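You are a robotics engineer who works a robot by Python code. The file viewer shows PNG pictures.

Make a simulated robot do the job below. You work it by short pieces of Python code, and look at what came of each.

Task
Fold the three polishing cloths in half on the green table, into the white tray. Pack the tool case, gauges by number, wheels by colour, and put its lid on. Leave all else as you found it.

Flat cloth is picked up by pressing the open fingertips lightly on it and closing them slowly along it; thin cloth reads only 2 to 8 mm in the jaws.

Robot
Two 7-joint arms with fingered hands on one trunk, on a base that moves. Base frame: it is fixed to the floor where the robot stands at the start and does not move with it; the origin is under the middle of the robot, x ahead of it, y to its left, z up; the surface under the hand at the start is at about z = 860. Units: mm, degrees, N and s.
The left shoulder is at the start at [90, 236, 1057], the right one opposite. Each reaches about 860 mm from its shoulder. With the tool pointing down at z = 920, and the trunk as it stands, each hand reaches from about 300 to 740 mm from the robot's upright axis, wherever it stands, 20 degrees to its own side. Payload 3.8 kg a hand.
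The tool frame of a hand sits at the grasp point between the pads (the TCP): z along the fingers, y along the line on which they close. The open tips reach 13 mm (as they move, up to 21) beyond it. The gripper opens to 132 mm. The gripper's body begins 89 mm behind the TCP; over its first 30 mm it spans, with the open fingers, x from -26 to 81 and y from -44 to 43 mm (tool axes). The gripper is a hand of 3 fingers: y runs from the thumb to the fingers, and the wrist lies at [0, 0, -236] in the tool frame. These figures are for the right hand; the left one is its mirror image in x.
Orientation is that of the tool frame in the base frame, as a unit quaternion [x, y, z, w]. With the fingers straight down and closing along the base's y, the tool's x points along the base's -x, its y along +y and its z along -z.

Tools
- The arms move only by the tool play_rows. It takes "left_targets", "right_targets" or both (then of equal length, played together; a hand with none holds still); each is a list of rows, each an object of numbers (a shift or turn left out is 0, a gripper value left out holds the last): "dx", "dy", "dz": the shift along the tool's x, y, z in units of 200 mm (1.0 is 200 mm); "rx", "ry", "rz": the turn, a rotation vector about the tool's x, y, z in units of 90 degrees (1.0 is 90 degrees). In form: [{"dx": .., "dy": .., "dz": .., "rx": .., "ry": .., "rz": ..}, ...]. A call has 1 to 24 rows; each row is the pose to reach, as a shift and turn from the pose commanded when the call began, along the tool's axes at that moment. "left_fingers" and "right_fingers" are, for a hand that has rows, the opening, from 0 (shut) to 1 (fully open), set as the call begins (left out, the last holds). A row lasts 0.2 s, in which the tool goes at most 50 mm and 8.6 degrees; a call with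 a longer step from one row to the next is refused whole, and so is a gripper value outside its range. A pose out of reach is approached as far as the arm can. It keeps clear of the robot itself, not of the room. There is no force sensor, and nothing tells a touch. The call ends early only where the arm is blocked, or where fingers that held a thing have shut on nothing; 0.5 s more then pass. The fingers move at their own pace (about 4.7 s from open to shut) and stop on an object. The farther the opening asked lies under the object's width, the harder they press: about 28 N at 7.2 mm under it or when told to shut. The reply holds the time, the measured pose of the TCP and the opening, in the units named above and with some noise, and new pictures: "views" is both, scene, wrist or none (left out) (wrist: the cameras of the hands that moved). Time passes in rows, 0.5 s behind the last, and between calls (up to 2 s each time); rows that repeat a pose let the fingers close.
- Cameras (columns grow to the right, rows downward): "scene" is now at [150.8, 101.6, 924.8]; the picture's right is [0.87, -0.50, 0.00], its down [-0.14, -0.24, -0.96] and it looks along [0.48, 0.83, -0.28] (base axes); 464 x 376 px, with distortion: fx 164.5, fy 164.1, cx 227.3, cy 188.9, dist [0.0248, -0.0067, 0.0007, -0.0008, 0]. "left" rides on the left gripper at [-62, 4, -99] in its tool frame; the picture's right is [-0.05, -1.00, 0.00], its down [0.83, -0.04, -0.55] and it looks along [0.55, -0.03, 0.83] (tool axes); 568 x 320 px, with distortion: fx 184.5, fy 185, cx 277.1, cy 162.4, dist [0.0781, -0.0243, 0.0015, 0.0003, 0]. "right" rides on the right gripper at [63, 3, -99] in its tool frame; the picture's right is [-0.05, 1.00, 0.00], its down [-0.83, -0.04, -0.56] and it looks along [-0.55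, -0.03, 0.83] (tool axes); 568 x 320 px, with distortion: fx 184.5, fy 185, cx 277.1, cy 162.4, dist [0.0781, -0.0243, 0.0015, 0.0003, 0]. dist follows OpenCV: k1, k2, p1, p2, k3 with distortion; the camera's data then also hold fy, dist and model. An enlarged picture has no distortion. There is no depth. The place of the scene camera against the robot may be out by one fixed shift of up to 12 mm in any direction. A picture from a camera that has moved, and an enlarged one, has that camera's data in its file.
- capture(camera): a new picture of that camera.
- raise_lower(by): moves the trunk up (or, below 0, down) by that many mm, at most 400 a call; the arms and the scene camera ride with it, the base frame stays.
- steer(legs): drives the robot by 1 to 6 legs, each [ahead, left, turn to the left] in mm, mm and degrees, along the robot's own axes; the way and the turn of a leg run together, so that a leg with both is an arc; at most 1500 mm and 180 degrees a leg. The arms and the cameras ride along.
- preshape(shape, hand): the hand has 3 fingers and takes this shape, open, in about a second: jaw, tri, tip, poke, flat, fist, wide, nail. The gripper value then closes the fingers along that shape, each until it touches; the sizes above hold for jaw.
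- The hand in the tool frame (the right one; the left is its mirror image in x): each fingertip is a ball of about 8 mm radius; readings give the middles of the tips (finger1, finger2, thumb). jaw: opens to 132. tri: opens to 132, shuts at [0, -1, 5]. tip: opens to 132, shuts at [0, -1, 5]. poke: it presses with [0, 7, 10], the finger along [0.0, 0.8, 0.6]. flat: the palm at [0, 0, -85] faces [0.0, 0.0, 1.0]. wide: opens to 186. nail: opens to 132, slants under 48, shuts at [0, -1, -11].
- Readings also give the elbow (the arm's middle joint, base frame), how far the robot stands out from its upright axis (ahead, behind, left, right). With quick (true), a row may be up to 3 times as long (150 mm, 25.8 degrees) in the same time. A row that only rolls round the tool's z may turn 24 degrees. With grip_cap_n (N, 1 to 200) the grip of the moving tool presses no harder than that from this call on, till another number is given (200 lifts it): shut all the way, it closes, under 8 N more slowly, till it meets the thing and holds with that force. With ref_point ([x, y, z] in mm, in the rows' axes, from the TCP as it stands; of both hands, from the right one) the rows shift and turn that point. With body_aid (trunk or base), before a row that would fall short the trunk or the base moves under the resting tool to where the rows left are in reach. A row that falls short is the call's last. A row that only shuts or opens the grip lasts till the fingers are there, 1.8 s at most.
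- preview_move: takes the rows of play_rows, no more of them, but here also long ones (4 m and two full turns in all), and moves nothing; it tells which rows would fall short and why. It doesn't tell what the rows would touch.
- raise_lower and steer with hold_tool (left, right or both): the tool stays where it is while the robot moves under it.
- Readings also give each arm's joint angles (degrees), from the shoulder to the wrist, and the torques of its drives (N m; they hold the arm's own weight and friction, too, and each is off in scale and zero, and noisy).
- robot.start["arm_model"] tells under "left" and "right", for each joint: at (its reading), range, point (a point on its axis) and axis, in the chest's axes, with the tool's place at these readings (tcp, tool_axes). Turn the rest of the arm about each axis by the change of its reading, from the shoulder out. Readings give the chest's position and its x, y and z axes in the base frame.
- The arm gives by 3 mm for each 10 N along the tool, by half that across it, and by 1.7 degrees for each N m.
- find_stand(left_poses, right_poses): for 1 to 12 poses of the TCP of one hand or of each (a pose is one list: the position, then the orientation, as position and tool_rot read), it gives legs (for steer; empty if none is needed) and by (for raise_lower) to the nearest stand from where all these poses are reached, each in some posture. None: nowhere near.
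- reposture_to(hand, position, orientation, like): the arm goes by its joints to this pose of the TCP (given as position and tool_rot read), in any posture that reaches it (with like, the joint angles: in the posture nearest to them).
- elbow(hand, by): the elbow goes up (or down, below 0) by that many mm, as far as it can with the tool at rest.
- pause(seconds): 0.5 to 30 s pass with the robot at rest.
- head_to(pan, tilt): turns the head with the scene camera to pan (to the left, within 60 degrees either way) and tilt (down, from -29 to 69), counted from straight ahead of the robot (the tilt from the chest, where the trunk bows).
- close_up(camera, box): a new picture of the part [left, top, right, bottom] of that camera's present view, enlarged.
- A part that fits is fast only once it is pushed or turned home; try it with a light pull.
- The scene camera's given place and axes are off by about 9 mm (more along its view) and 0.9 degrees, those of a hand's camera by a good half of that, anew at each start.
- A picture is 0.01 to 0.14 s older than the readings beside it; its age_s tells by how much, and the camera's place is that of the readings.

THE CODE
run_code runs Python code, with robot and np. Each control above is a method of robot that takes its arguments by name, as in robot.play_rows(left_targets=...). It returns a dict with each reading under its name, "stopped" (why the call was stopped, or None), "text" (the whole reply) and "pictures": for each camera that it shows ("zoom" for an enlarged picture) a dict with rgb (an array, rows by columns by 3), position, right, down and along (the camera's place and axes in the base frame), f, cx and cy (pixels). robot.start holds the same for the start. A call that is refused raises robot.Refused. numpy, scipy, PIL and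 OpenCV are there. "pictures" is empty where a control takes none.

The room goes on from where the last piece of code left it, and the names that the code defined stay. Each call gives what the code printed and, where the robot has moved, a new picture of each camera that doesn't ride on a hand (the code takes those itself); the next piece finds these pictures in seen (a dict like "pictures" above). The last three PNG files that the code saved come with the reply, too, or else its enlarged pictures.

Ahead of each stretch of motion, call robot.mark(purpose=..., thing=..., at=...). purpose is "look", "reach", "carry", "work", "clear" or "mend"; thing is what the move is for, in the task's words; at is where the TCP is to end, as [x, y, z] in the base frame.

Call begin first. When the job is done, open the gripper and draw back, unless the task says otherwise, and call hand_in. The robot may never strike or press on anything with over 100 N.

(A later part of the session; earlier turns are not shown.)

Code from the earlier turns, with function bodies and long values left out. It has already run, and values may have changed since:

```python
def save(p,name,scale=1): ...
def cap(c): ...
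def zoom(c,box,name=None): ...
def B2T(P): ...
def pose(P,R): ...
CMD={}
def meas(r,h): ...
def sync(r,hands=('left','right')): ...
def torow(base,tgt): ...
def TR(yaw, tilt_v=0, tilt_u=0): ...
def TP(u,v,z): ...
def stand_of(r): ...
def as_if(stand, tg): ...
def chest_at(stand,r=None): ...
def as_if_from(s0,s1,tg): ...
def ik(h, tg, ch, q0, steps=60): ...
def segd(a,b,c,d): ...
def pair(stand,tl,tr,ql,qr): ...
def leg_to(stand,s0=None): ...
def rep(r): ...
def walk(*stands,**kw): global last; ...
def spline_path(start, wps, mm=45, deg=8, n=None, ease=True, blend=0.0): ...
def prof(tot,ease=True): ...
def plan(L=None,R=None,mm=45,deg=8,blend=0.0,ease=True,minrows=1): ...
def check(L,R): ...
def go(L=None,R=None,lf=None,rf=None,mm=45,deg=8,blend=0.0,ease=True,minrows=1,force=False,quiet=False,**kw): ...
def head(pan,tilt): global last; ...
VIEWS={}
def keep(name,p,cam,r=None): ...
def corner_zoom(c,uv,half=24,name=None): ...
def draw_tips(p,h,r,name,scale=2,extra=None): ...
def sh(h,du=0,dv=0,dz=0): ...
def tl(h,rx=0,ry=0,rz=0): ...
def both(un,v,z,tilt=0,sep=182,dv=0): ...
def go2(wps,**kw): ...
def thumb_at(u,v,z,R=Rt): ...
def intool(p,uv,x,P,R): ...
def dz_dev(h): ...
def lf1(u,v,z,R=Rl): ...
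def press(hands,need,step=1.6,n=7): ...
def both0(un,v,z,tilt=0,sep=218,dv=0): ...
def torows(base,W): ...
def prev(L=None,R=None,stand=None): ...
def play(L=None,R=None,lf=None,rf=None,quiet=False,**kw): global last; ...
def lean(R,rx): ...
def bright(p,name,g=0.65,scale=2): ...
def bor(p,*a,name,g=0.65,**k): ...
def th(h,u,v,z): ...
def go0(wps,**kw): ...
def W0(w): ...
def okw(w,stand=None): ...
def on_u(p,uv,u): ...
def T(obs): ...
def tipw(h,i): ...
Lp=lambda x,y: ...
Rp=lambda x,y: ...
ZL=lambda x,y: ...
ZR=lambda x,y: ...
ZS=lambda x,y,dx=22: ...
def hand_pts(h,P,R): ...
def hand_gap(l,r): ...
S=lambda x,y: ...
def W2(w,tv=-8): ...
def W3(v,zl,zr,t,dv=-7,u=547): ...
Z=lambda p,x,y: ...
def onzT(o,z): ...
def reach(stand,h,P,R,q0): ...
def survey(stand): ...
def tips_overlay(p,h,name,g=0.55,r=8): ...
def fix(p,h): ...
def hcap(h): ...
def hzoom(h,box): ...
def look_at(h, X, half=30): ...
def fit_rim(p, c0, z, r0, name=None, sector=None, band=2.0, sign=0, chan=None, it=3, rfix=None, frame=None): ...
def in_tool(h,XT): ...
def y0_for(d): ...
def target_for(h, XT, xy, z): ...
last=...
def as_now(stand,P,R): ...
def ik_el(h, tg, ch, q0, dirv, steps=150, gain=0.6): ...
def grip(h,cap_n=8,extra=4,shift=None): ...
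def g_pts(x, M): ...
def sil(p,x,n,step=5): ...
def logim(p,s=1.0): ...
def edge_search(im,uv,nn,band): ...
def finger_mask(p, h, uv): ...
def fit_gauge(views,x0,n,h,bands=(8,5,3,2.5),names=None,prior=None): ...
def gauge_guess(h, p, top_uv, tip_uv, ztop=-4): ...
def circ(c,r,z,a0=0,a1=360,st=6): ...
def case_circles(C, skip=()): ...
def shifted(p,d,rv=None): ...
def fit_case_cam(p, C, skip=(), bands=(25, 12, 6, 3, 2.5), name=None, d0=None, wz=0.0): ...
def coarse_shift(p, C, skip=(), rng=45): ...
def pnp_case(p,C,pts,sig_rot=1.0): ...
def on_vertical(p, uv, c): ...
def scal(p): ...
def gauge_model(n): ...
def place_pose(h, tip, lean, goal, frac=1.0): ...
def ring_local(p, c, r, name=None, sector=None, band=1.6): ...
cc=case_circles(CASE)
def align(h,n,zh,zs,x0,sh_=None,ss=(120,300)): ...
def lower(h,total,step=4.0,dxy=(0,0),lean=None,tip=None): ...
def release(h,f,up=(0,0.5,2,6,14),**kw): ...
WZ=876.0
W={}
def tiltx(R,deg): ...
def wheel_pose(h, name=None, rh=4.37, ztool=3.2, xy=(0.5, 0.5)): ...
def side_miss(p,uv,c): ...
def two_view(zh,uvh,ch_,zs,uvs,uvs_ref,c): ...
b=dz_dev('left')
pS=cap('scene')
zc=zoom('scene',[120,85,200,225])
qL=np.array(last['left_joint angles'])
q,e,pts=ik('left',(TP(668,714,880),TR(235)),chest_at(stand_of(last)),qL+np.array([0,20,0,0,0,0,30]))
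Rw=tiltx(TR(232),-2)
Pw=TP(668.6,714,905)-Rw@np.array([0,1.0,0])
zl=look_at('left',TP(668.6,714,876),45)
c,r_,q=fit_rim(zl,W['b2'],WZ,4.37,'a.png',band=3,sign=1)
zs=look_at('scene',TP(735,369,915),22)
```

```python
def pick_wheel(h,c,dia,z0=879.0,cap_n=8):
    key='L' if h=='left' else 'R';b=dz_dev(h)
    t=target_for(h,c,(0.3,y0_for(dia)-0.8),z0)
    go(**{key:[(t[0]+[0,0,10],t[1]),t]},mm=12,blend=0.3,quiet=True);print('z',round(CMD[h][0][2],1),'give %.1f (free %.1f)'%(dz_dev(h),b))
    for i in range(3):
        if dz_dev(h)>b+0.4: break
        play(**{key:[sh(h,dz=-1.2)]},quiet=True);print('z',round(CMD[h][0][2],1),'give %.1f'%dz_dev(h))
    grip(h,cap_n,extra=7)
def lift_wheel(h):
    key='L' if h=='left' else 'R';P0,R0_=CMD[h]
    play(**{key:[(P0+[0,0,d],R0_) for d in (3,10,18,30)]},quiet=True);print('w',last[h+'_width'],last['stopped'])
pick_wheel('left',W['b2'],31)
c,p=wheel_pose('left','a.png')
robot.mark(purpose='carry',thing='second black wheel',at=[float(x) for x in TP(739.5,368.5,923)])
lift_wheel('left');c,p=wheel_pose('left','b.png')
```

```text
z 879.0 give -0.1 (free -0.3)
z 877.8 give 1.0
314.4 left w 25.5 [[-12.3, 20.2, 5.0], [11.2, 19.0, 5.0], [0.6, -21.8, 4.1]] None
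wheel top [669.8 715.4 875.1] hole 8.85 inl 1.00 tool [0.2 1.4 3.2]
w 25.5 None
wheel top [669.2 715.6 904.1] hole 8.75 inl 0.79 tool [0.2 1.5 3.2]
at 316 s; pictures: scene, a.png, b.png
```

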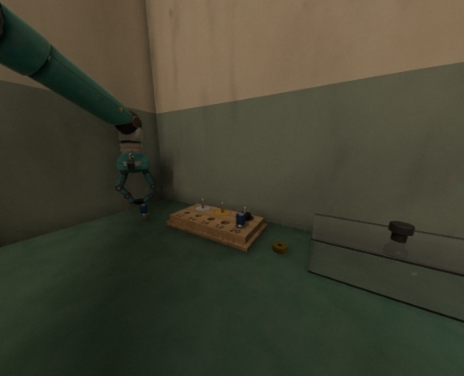

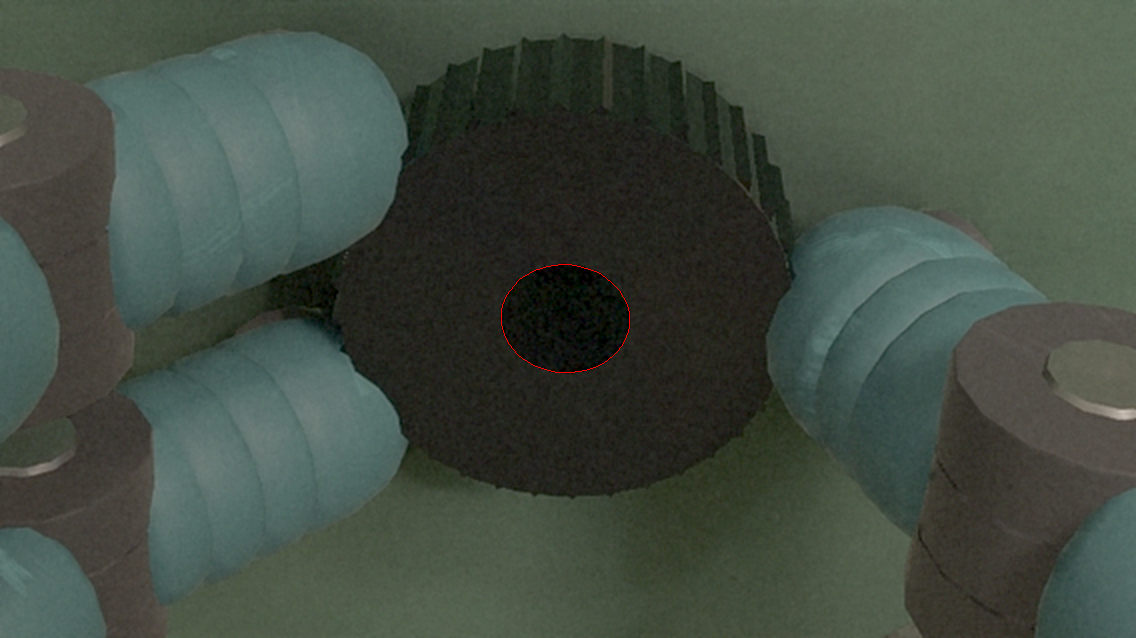

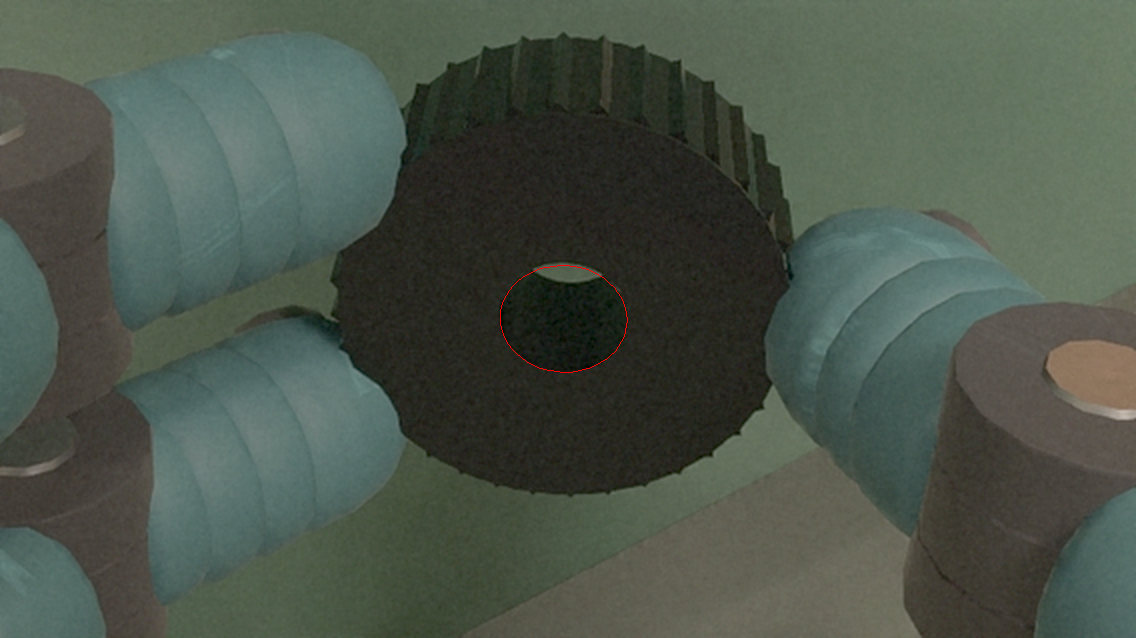

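```python
rep(last)
ps=cap('scene');save(ps,'a.png',2);pl=hcap('left');bright(pl,'b.png',0.8);pr_=hcap('right');bright(pr_,'c.png',0.8)
print(last['text'])
```

```text
t 315.7 stopped None stand [165.2 136.3  -1.4] chest [  89.5  183.6 1174.4] head [34.0, 13.9]
  left [667.8 716.5 907.3] cmd [668.1 716.  907.8] yaw -128.0 zax [ 0. -0. -1.] w 25.5 elbow [ 400.  620. 1245.] q [  98   78 -123   54  -49   66  125]
  right [ 495.9  -78.6 1009.2] cmd [ 495.8  -79.2 1010. ] yaw -91.7 zax [-0.  0. -1.] w 0.7 elbow [ 367. -327. 1350.] q [ 128   77 -112  132  109  -68   70]
t: 315.7
left_position: [326.7, 923.3, 907.3]
left_tool_rot: [0.791, 0.612, 0.009, 0.013]
left_width: 25.5
left_shape: jaw
left_fingertips: [[-12.3, 20.2, 5.0], [12.0, 19.7, 5.4], [0.6, -21.8, 4.1]]
left_joint angles: [98.0, 78.5, -122.9, 53.5, -48.6, 65.5, 124.7]
left_joint torques: [13.5, 4.08, 2.76, -4.89, 0.04, -0.08, -0.03]
left_elbow: [119.8, 727.8, 1245.2]
right_position: [486.1, 125.6, 1009.2]
right_tool_rot: [0.561, 0.828, 0.0, -0.001]
right_width: 0.7
right_shape: jaw
right_fingertips: [[12.1, 8.0, 5.9], [-11.0, 12.5, 6.2], [-0.8, -8.6, 4.1]]
right_joint angles: [128.5, 77.3, -111.7, 131.5, 108.9, -67.6, 69.9]
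right_joint torques: [10.39, 0.58, 6.0, -2.64, 0.12, -0.18, -0.03]
right_elbow: [467.0, -153.8, 1349.9]
left joints allow a turn about the tool's z of: [300.0, -50.0]
trunk travel left (down, up): [-471.0, 11.0]
robot x, y, heading: [97.1, 190.9, 22.1]
stands out: [550.0, 280.0, 650.0, 530.0]
chest position: [89.5, 183.6, 1174.4]
chest axes: [[0.911, 0.3726, -0.1766], [-0.3786, 0.9256, -0.0001], [0.1634, 0.0669, 0.9843]]
head pan, tilt: [34.0, 13.9]
at 316 s; pictures: a.png, b.png, c.png
```

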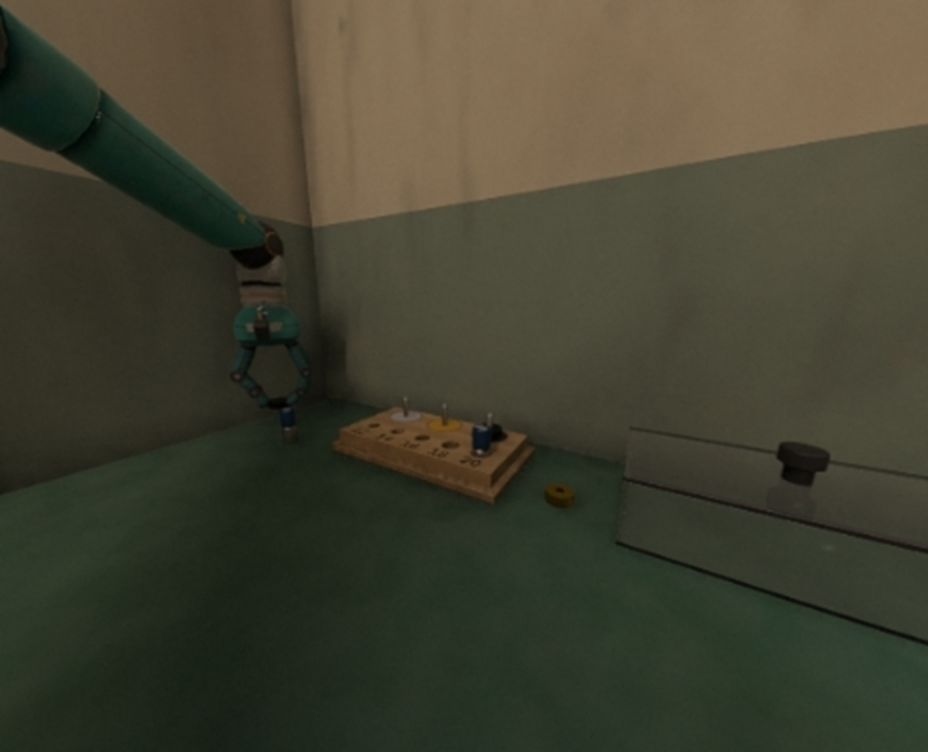

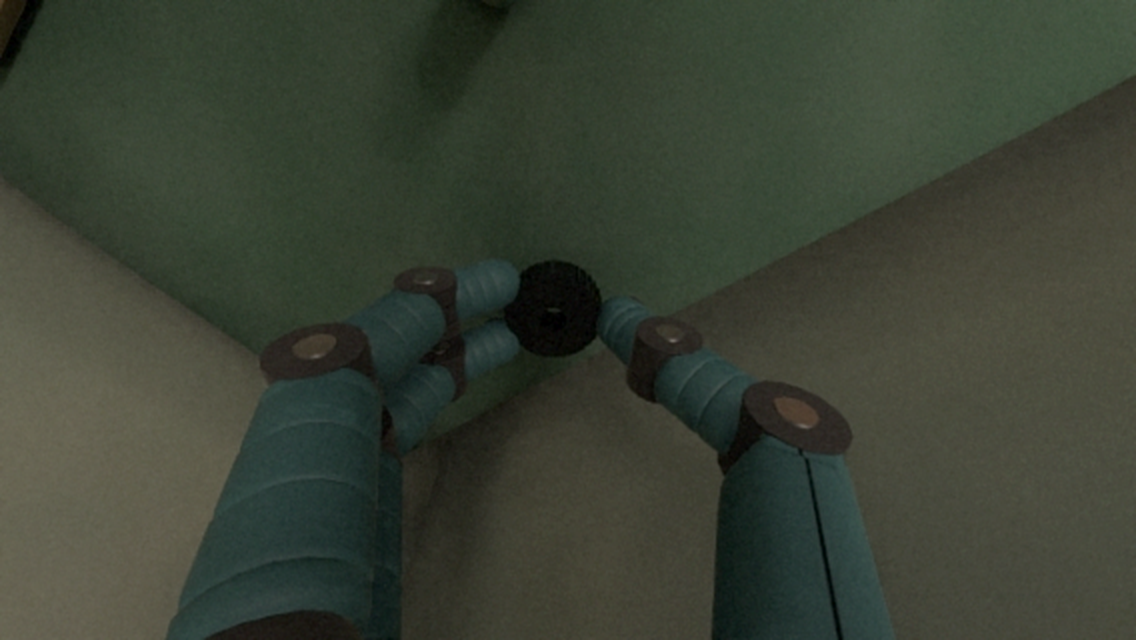

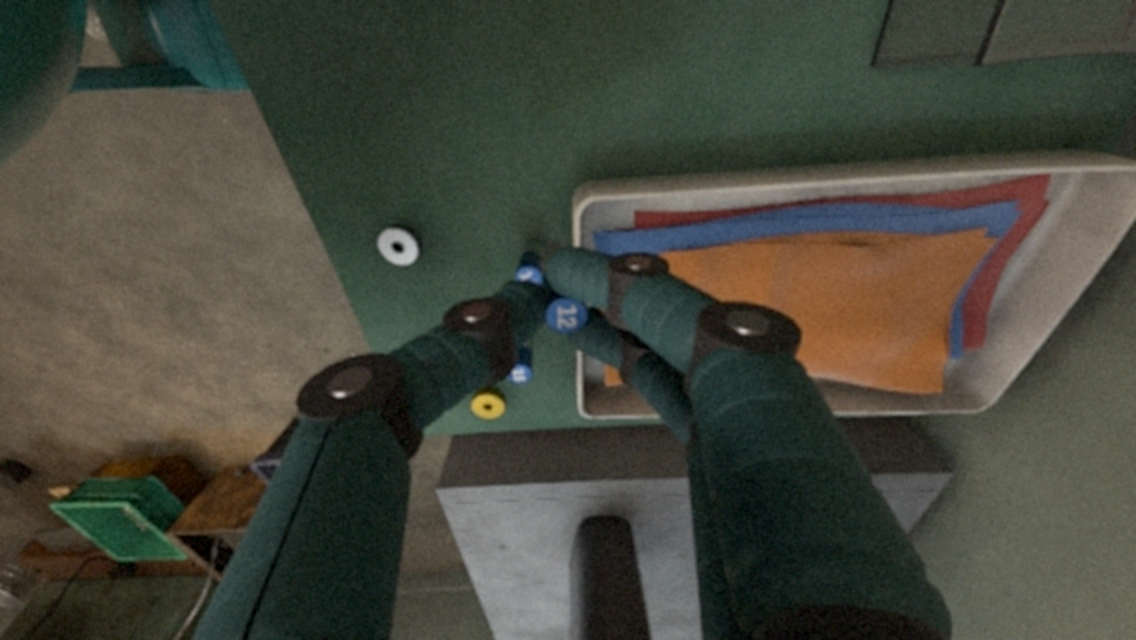

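```python
h='left'
wt=in_tool(h,c);print(wt)
Rg=tiltx(TR(180),-2)
Pg=TP(739.2,368.5,944.5)-Rg@wt
robot.mark(purpose='carry',thing='black wheel',at=[float(x) for x in Pg+[0,0,-26]])
W=[(TP(682,680,955),tiltx(TR(226),-2)),(TP(728,440,966),tiltx(TR(186),-2)),(Pg+[0,0,8],Rg),(Pg,Rg)]
go(L=W,mm=42,blend=0.35)
c,zh=wheel_pose('left','a.png')
zs=look_at('scene',TP(739.5,368.4,925),30);bright(zs,'b.png',0.6,1 if zs['rgb'].shape[1]>600 else 2)
print(zs['rgb'].shape)
```

```text
[0.2 1.5 3.2]
t 318.4 stopped None stand [165.2 136.4  -1.4] chest [  89.3  183.7 1174.8] head [34.0, 13.9]
  left [739.1 370.7 947.3] cmd [739.  370.1 947.7] yaw -180.0 zax [ 0. -0. -1.] w 24.4 elbow [ 485.  500. 1282.] q [ 111   54 -114   72  -59   67  120]
  right [ 495.9  -78.5 1009.8] cmd [ 495.8  -79.2 1010. ] yaw -91.6 zax [ 0.  0. -1.] w 0.7 elbow [ 367. -328. 1351.] q [ 128   77 -112  132  109  -68   70]
wheel top [740.  370.4 944.1] hole 7.30 inl 0.56 tool [0.9 0.2 3.2]
(380, 464, 3)
at 318 s; pictures: scene, a.png, b.png
```

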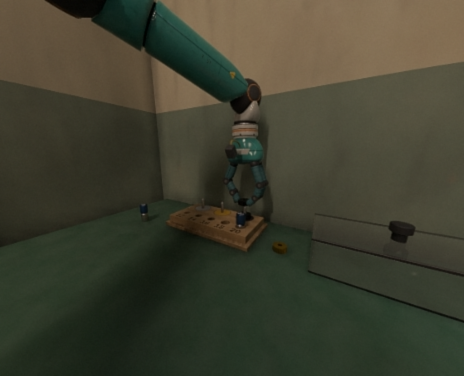

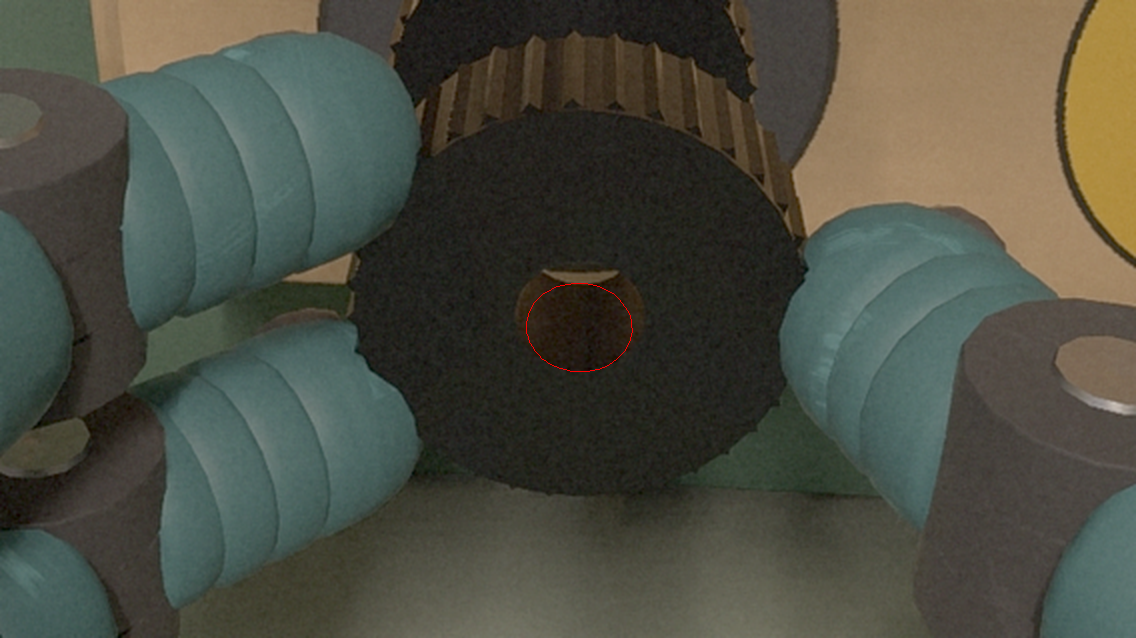

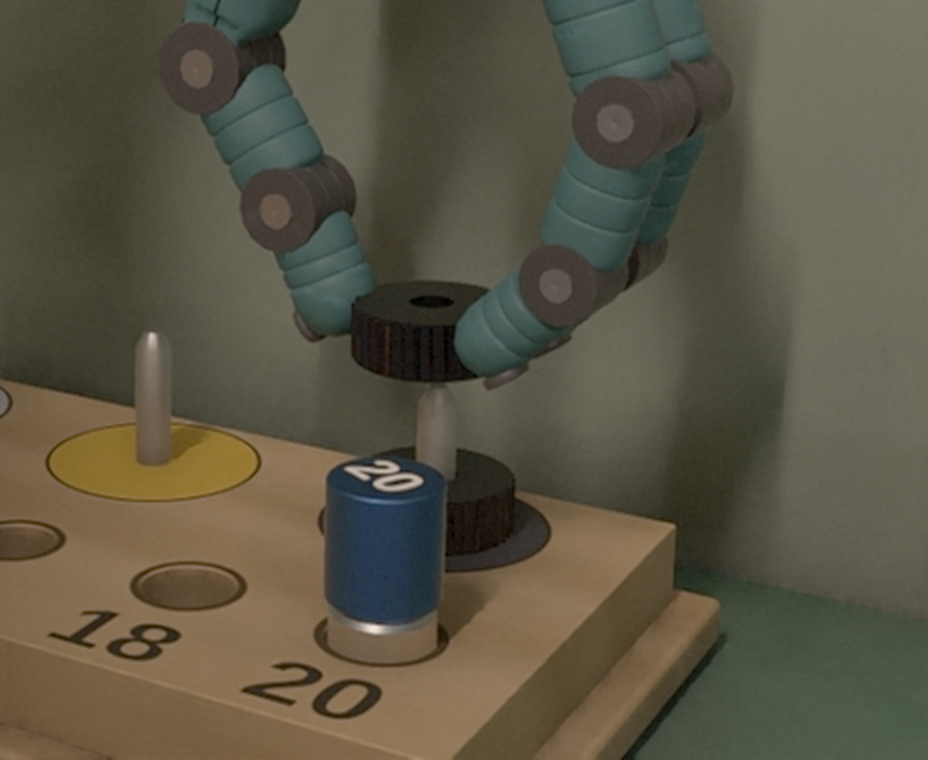

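```python
c=onzT(Z(zh,580.5,317),944.2);print(c,in_tool(h,c))
zw=look_at(h,TP(735,368.5,915),55)
cd,r_,q=fit_rim(zw,cc['black'][0],897,23.9,name='a.png',sector=(90,270),sign=1);print(cd,r_,q)
d=two_view(zh,(580.5,317),cd,zs,(431.5,301),(436,400),c)
```

```text
[739.  370.5 944.2] [-0.1  0.1  3.1]
[740.3 368.6 897. ] 23.695817331471975 1.0
miss hand 1.87 scene 1.56 offset [0.3 1.9]
at 318 s; pictures: a.png
```

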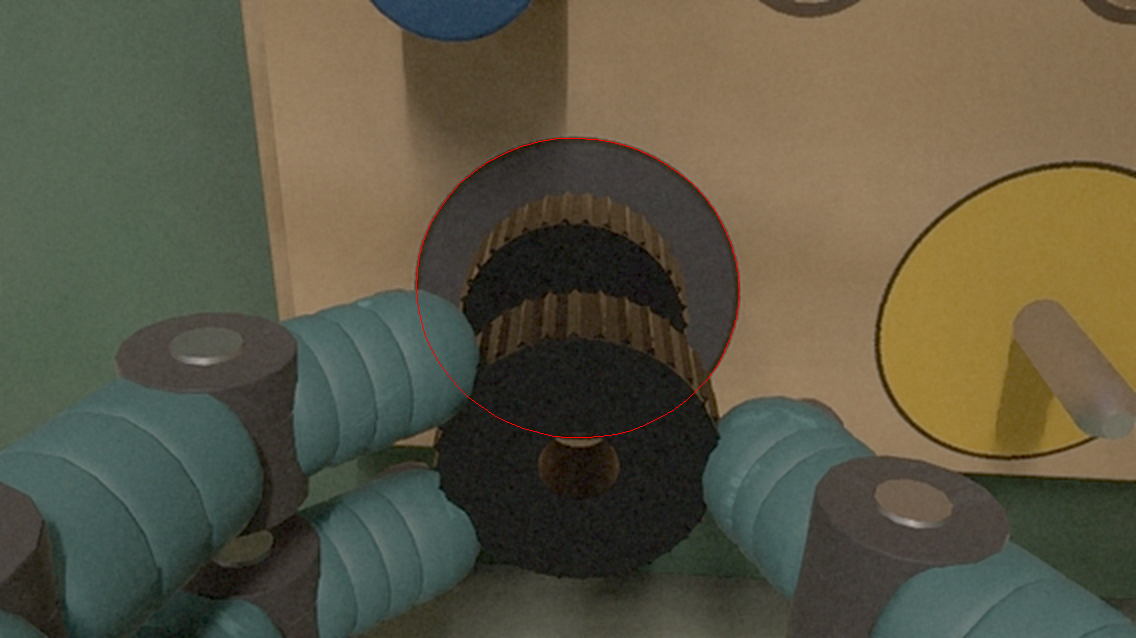

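```python
P0,R0_=CMD[h];b=dz_dev(h)
rows=[(P0+TP(-0.3,-1.8,-dz),R0_) for dz in (2,5.5,9,13,17,21)]
play(L=rows,quiet=True);print('give %.1f (before %.1f)'%(dz_dev(h),b),(B2T(meas(last,h)[0])-B2T(CMD[h][0])).round(1),last['left_width'])
if dz_dev(h)<b+0.8:
    lower(h,4.5,2.5)
zs=look_at('scene',TP(739.5,368.4,915),30);bright(zs,'b.png',0.6)
```

```text
give 0.0 (before -0.4) [1.1 0.4 0. ] 24.4
t 320.6 cmd z 922.2 give 0.5 (before 0.0) side [1.2 0.5] w 24.4 None
at 321 s; pictures: scene, b.png
```

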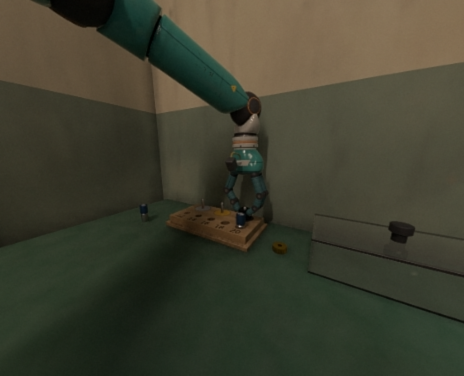

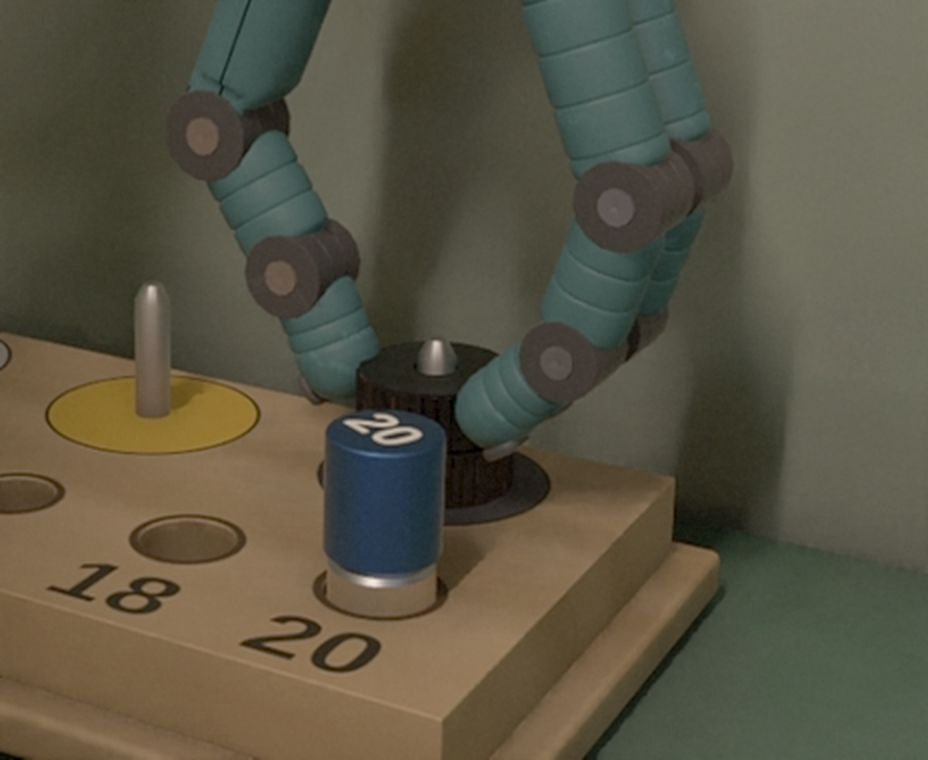

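```python
robot.mark(purpose='clear',thing='black wheel',at=[float(x) for x in CMD[h][0]+[0,0,22]])
release(h,0.32,up=(0,0.3,2,8,22))
Rg=tiltx(TR(115),-2)
robot.mark(purpose='reach',thing='yellow wheel',at=[float(x) for x in TP(691,263,879)])
W=[(TP(735,355,962),tiltx(TR(172),-2)),(TP(700,275,950),tiltx(TR(125),-2)),(TP(691,263,905),Rg)]
go(L=W,mm=42,blend=0.35)
zl=look_at(h,TP(691,263,WZ),34)
cw,r_,q=fit_rim(zl,(691,263),WZ,4.37,name='a.png',sign=1,band=3);print(cw,r_,q)
zs=look_at('scene',TP(715,320,900),45);bright(zs,'b.png',0.6)
```

```text
t 325.2 stopped None stand [165.2 136.4  -1.4] chest [  89.   183.1 1175.2] head [34.0, 13.9]
  left [691.7 263.  905.1] cmd [691. 263. 905.] yaw 114.9 zax [-0. -0. -1.] w 42.5 elbow [ 506.  462. 1260.] q [ 108   46 -108   82  -68   65   75]
  right [ 495.9  -78.6 1009.8] cmd [ 495.8  -79.2 1010. ] yaw -91.6 zax [ 0.  0. -1.] w 0.7 elbow [ 367. -328. 1351.] q [ 128   77 -112  131  109  -68   70]
[690.2 263.8 876. ] 4.341969521826058 1.0
at 325 s; pictures: scene, a.png, b.png
```

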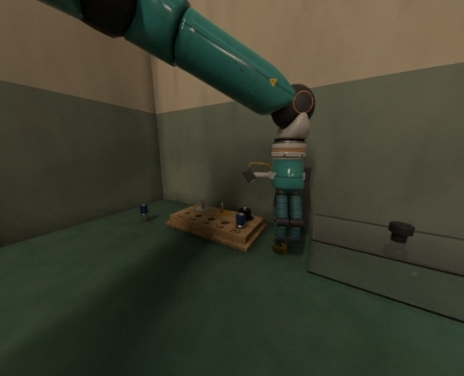

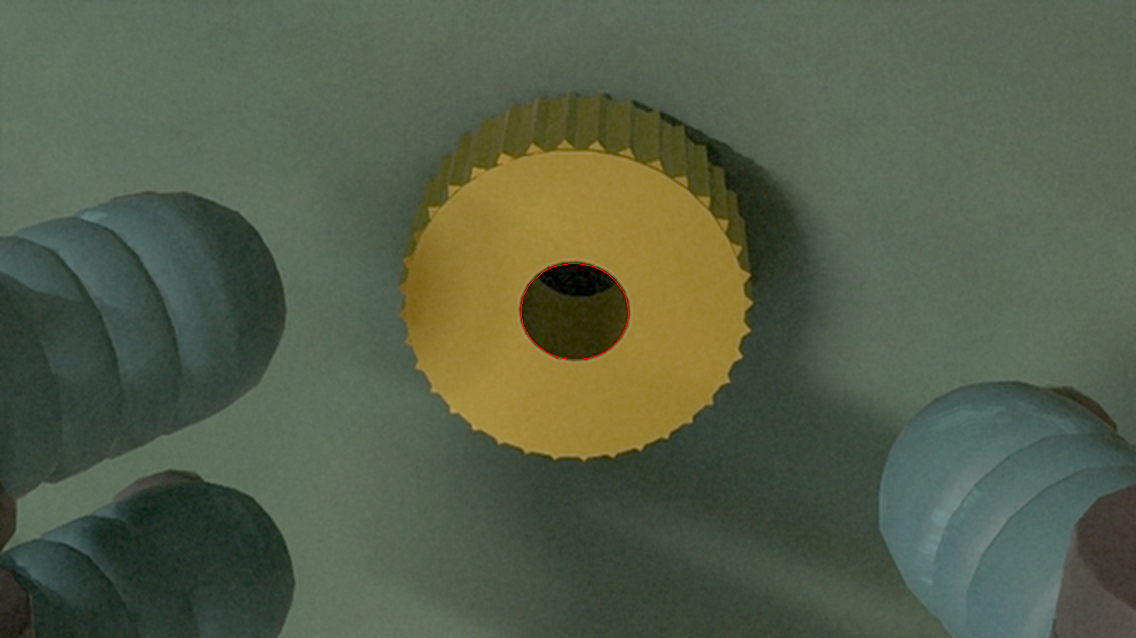

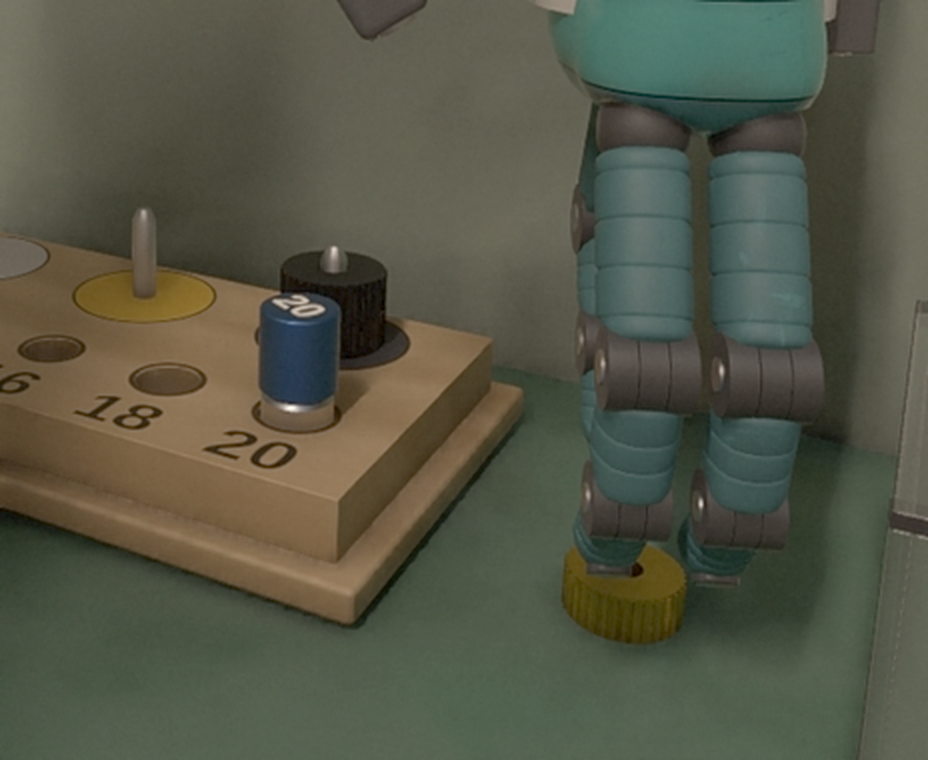

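```python
pick_wheel(h,cw,28)
c,zh=wheel_pose(h,'a.png')
```

```text
z 879.0 give 0.6 (free 0.1)
329.2 left w 20.7 [[-11.9, 17.4, 5.7], [12.1, 16.4, 4.9], [-0.1, -21.2, 3.9]] None
wheel top [691.1 266.3 876.7] hole 8.61 inl 1.00 tool [-1.  -0.7  3.2]
at 329 s; pictures: scene, a.png
```

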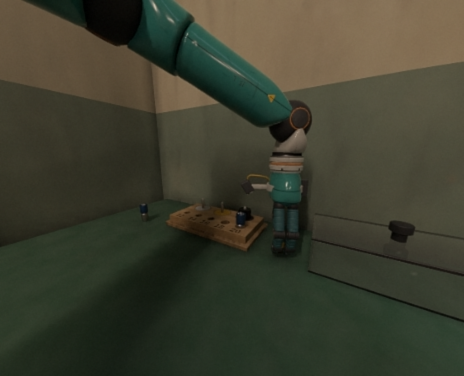

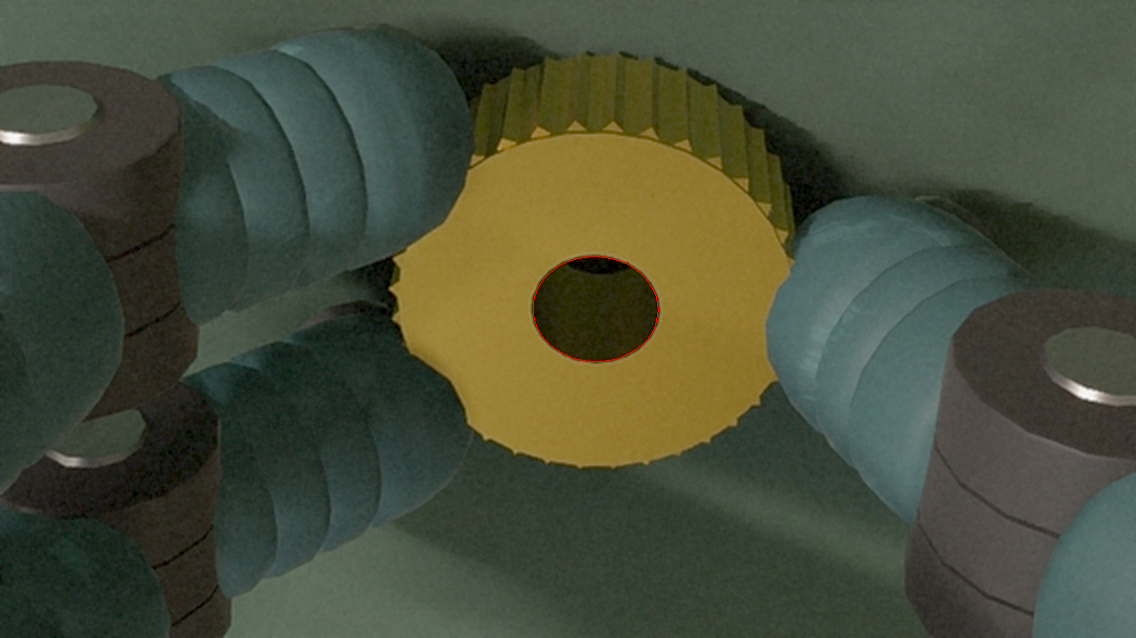

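```python
wt=in_tool(h,c);Rg=tiltx(TR(145),-2)
Pg=TP(739.6,437.3,944.5)-Rg@wt
robot.mark(purpose='carry',thing='yellow wheel',at=[float(x) for x in Pg+[0,0,-37]])
P0,R0_=CMD[h]
W=[(P0+[0,0,25],R0_),(TP(698,280,958),tiltx(TR(120),-2)),(TP(735,420,964),tiltx(TR(143),-2)),(Pg,Rg)]
go(L=W,mm=36,blend=0.35)
c,zh=wheel_pose('left','a.png')
zs=look_at('scene',TP(739.5,437.4,925),30);bright(zs,'b.png',0.6)
zw=look_at(h,TP(735,437.5,915),55)
cd,r_,q=fit_rim(zw,cc['yellow'][0],897,23.9,name='c.png',sector=(60,230),sign=-1);print(cd,r_,q)
```

```text
t 331.5 stopped None stand [165.2 136.4  -1.4] chest [  89.   183.3 1175.1] head [34.0, 13.9]
  left [740.8 436.5 947.9] cmd [740.1 436.2 947.7] yaw 144.9 zax [-0. -0. -1.] w 20.4 elbow [ 471.  531. 1270.] q [ 107   60 -111   68  -61   71   77]
  right [ 495.9  -78.8 1009.7] cmd [ 495.8  -79.2 1010. ] yaw -91.6 zax [ 0.  0. -1.] w 0.7 elbow [ 367. -327. 1351.] q [ 128   77 -112  131  109  -68   70]
wheel top [740.3 436.8 944.7] hole 8.78 inl 0.78 tool [-0.6 -0.1  3.2]
[739.6 438.5 897. ] 23.012855171789468 1.0
at 331 s; pictures: scene, a.png, b.png, c.png
```

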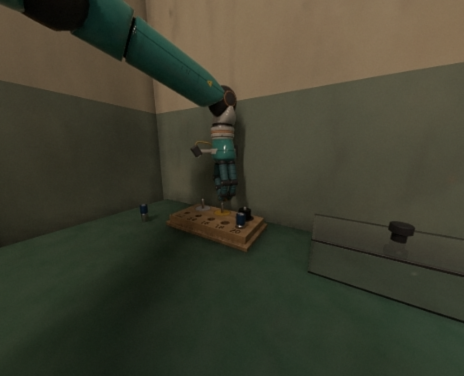

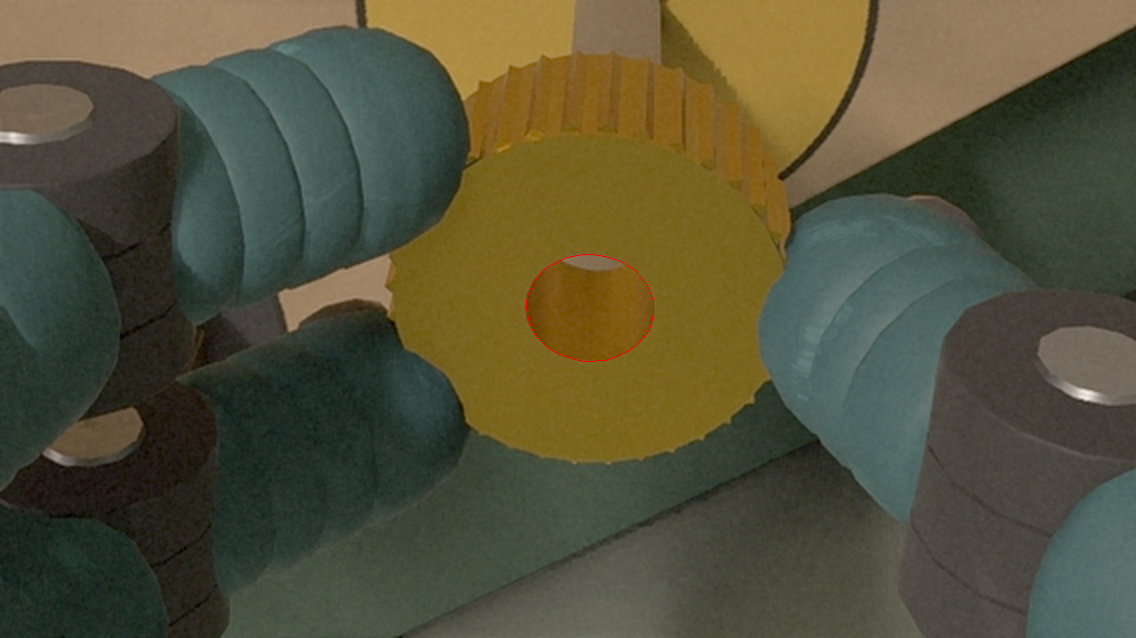

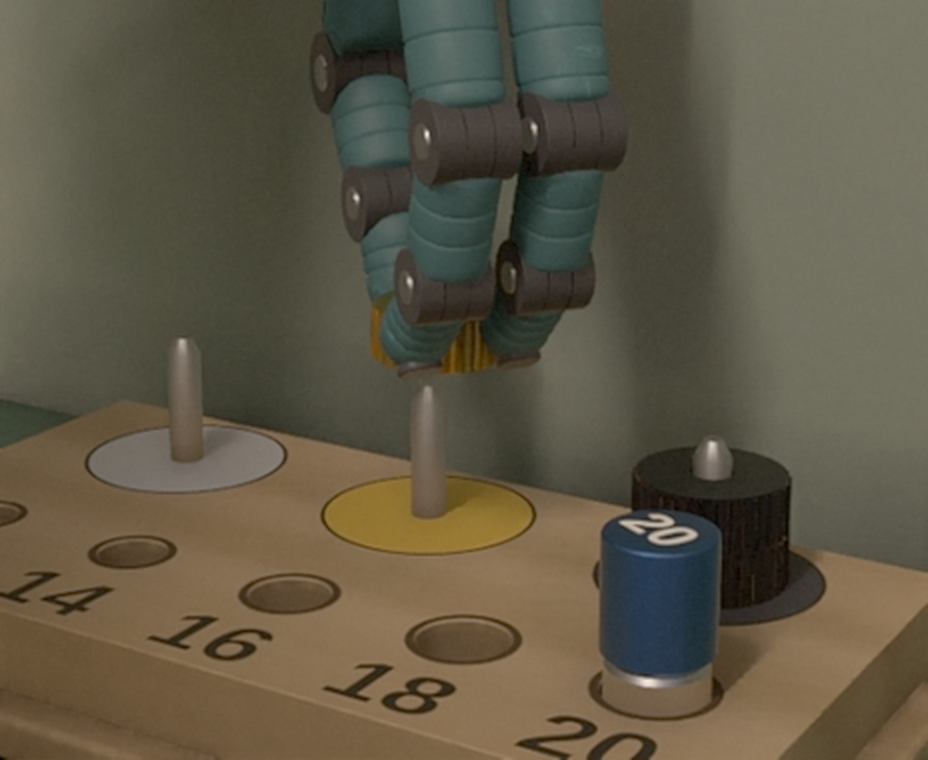

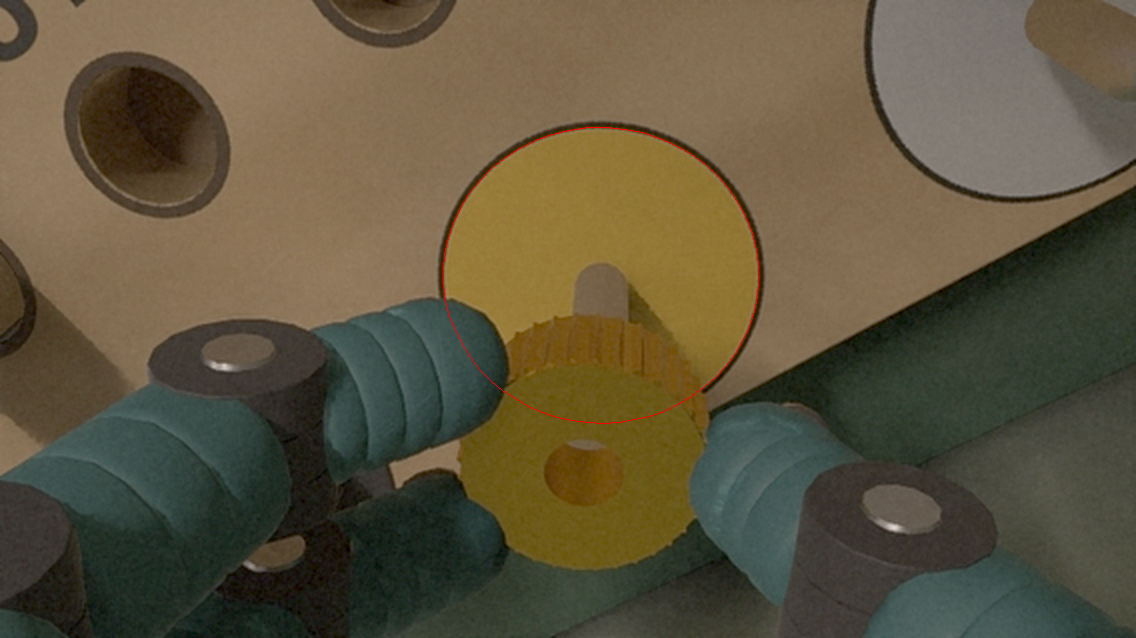

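```python
d=two_view(zh,(590,308),cd,zs,(433.4,335),(426.5,390),c)
assert np.linalg.norm(d)<3.5
P0,R0_=CMD[h];b=dz_dev(h)
rows=[(P0+TP(-d[0],-d[1],-dz),R0_) for dz in (2,5.5,9,13,17)]
play(L=rows,quiet=True);print('give %.1f (before %.1f)'%(dz_dev(h),b),(B2T(meas(last,h)[0])-B2T(CMD[h][0])).round(1),last['left_width'])
if dz_dev(h)<b+0.8:
    lower(h,19,5)
zs=look_at('scene',TP(739.5,437.4,915),30);bright(zs,'b.png',0.6)
```

```text
miss hand -0.90 scene -1.53 offset [ 0.5 -1.5]
give 0.0 (before 0.2) [0.7 0.8 0. ] 20.4
t 334.0 cmd z 911.7 give 0.2 (before 0.0) side [1.1 0.4] w 20.4 None
at 334 s; pictures: scene, b.png
```

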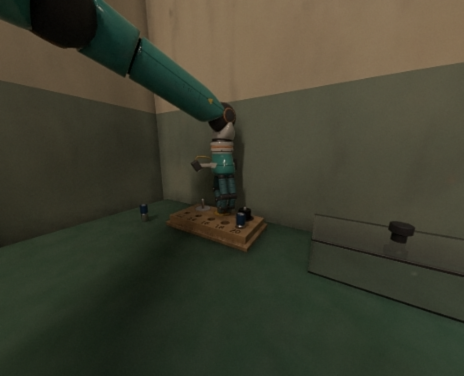

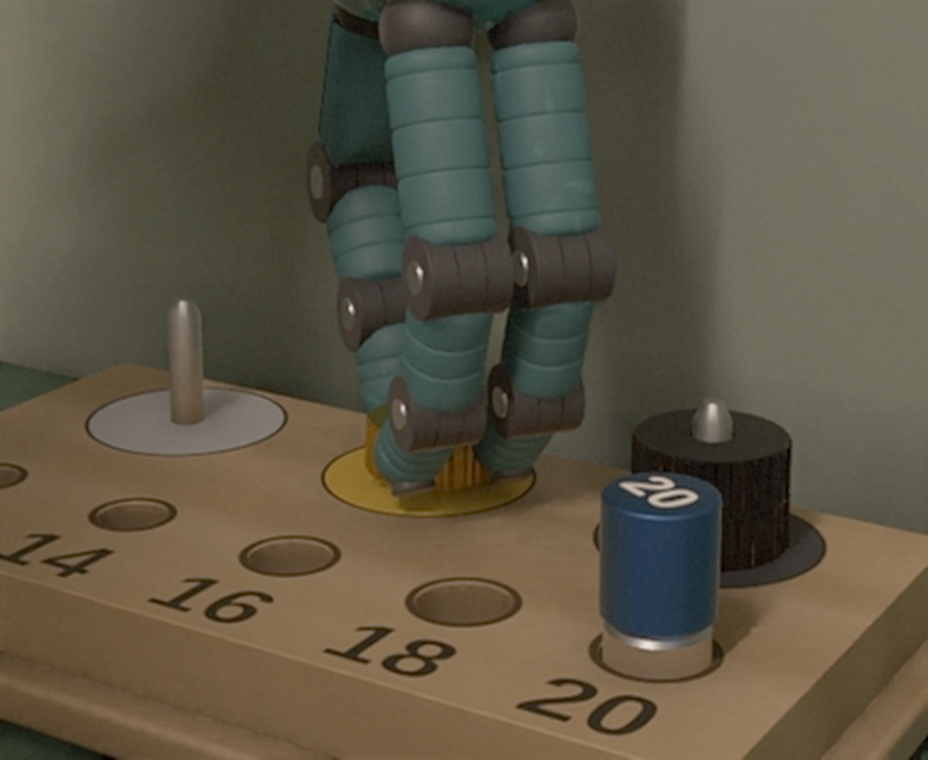

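```python
robot.mark(purpose='clear',thing='yellow wheel',at=[float(x) for x in CMD[h][0]+[0,0,22]])
release(h,0.28,up=(-0.4,0,2,8,22))
Rg=TR(100)
robot.mark(purpose='reach',thing='gauge 18',at=[float(x) for x in TP(630.6,634,912)])
W=[(TP(728,445,958),TR(138)),(TP(645,610,960),TR(104)),(TP(630.6,634,948),Rg)]
go(L=W,mm=42,blend=0.35)
zl=look_at(h,TP(630.6,634,905),45)
cg,r_,q=fit_rim(zl,(630.6,634),915.5,9.5,name='a.png',band=3);print(cg,r_,q)
zs=look_at('scene',TP(715,437,905),45);bright(zs,'b.png',0.6)
```

```text
t 338.3 stopped None stand [165.3 136.4  -1.4] chest [  90.1  183.8 1174.3] head [34.0, 13.9]
  left [630.9 635.  948. ] cmd [630.6 634.  948. ] yaw 100.0 zax [ 0. -0. -1.] w 37.7 elbow [ 345.  646. 1275.] q [ 104   91 -111   83  -69   70   18]
  right [ 496.   -78.7 1009.6] cmd [ 495.8  -79.2 1010. ] yaw -91.7 zax [-0.  0. -1.] w 0.7 elbow [ 367. -327. 1350.] q [ 129   77 -112  132  109  -68   70]
[629.6 635.1 915.5] 9.478843893734243 0.8611111111111112
at 338 s; pictures: scene, a.png, b.png
```

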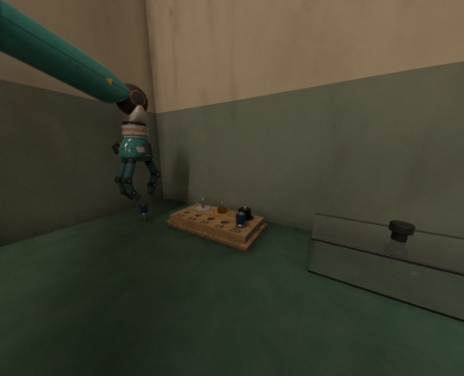

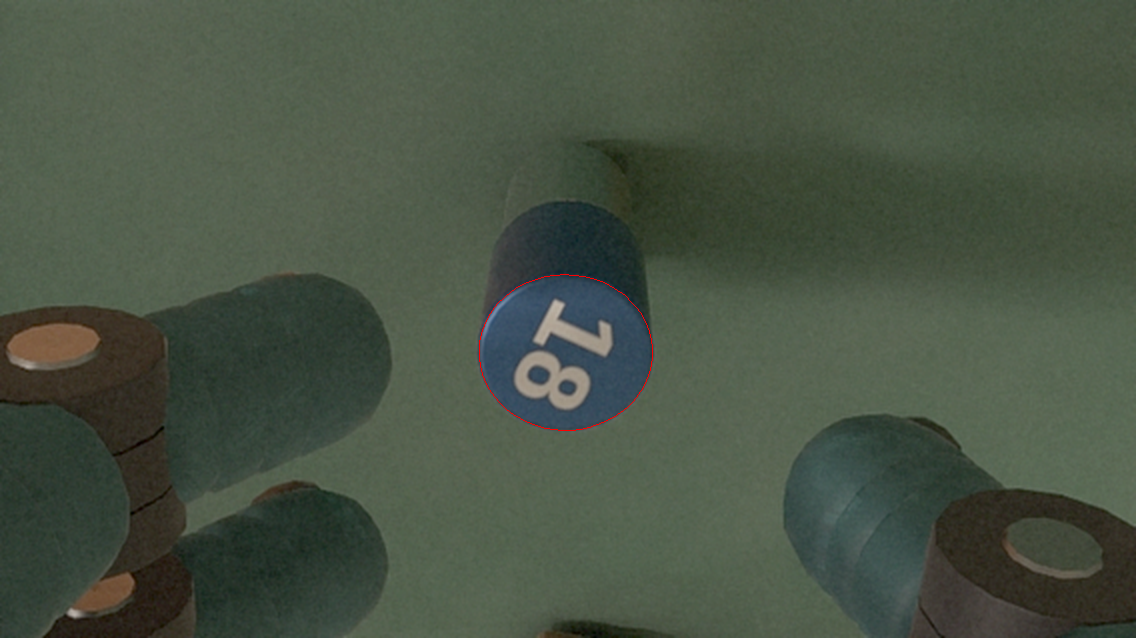

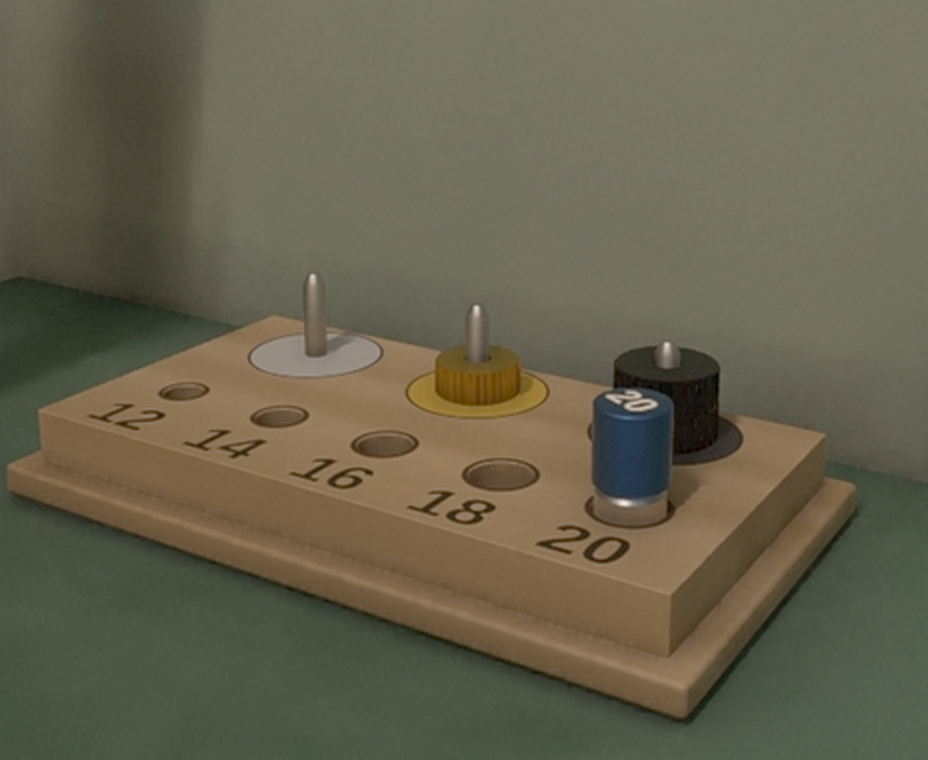

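```python
t=target_for(h,cg,(0,y0_for(19)-0.5),910.5)
go(L=[(t[0]+[0,0,14],t[1]),t],mm=16,blend=0.3,quiet=True)
grip(h,10,extra=7)
zh=look_at(h,TP(cg[0],cg[1],895),45);bright(zh,'a.png',0.6)
zs=look_at('scene',TP(cg[0],cg[1],900),30);bright(zs,'b.png',0.6)
```

```text
342.9 left w 11.8 [[-11.8, 12.1, 5.2], [11.6, 13.6, 5.0], [-0.5, -13.8, 3.9]] None
at 343 s; pictures: scene, a.png, b.png
```

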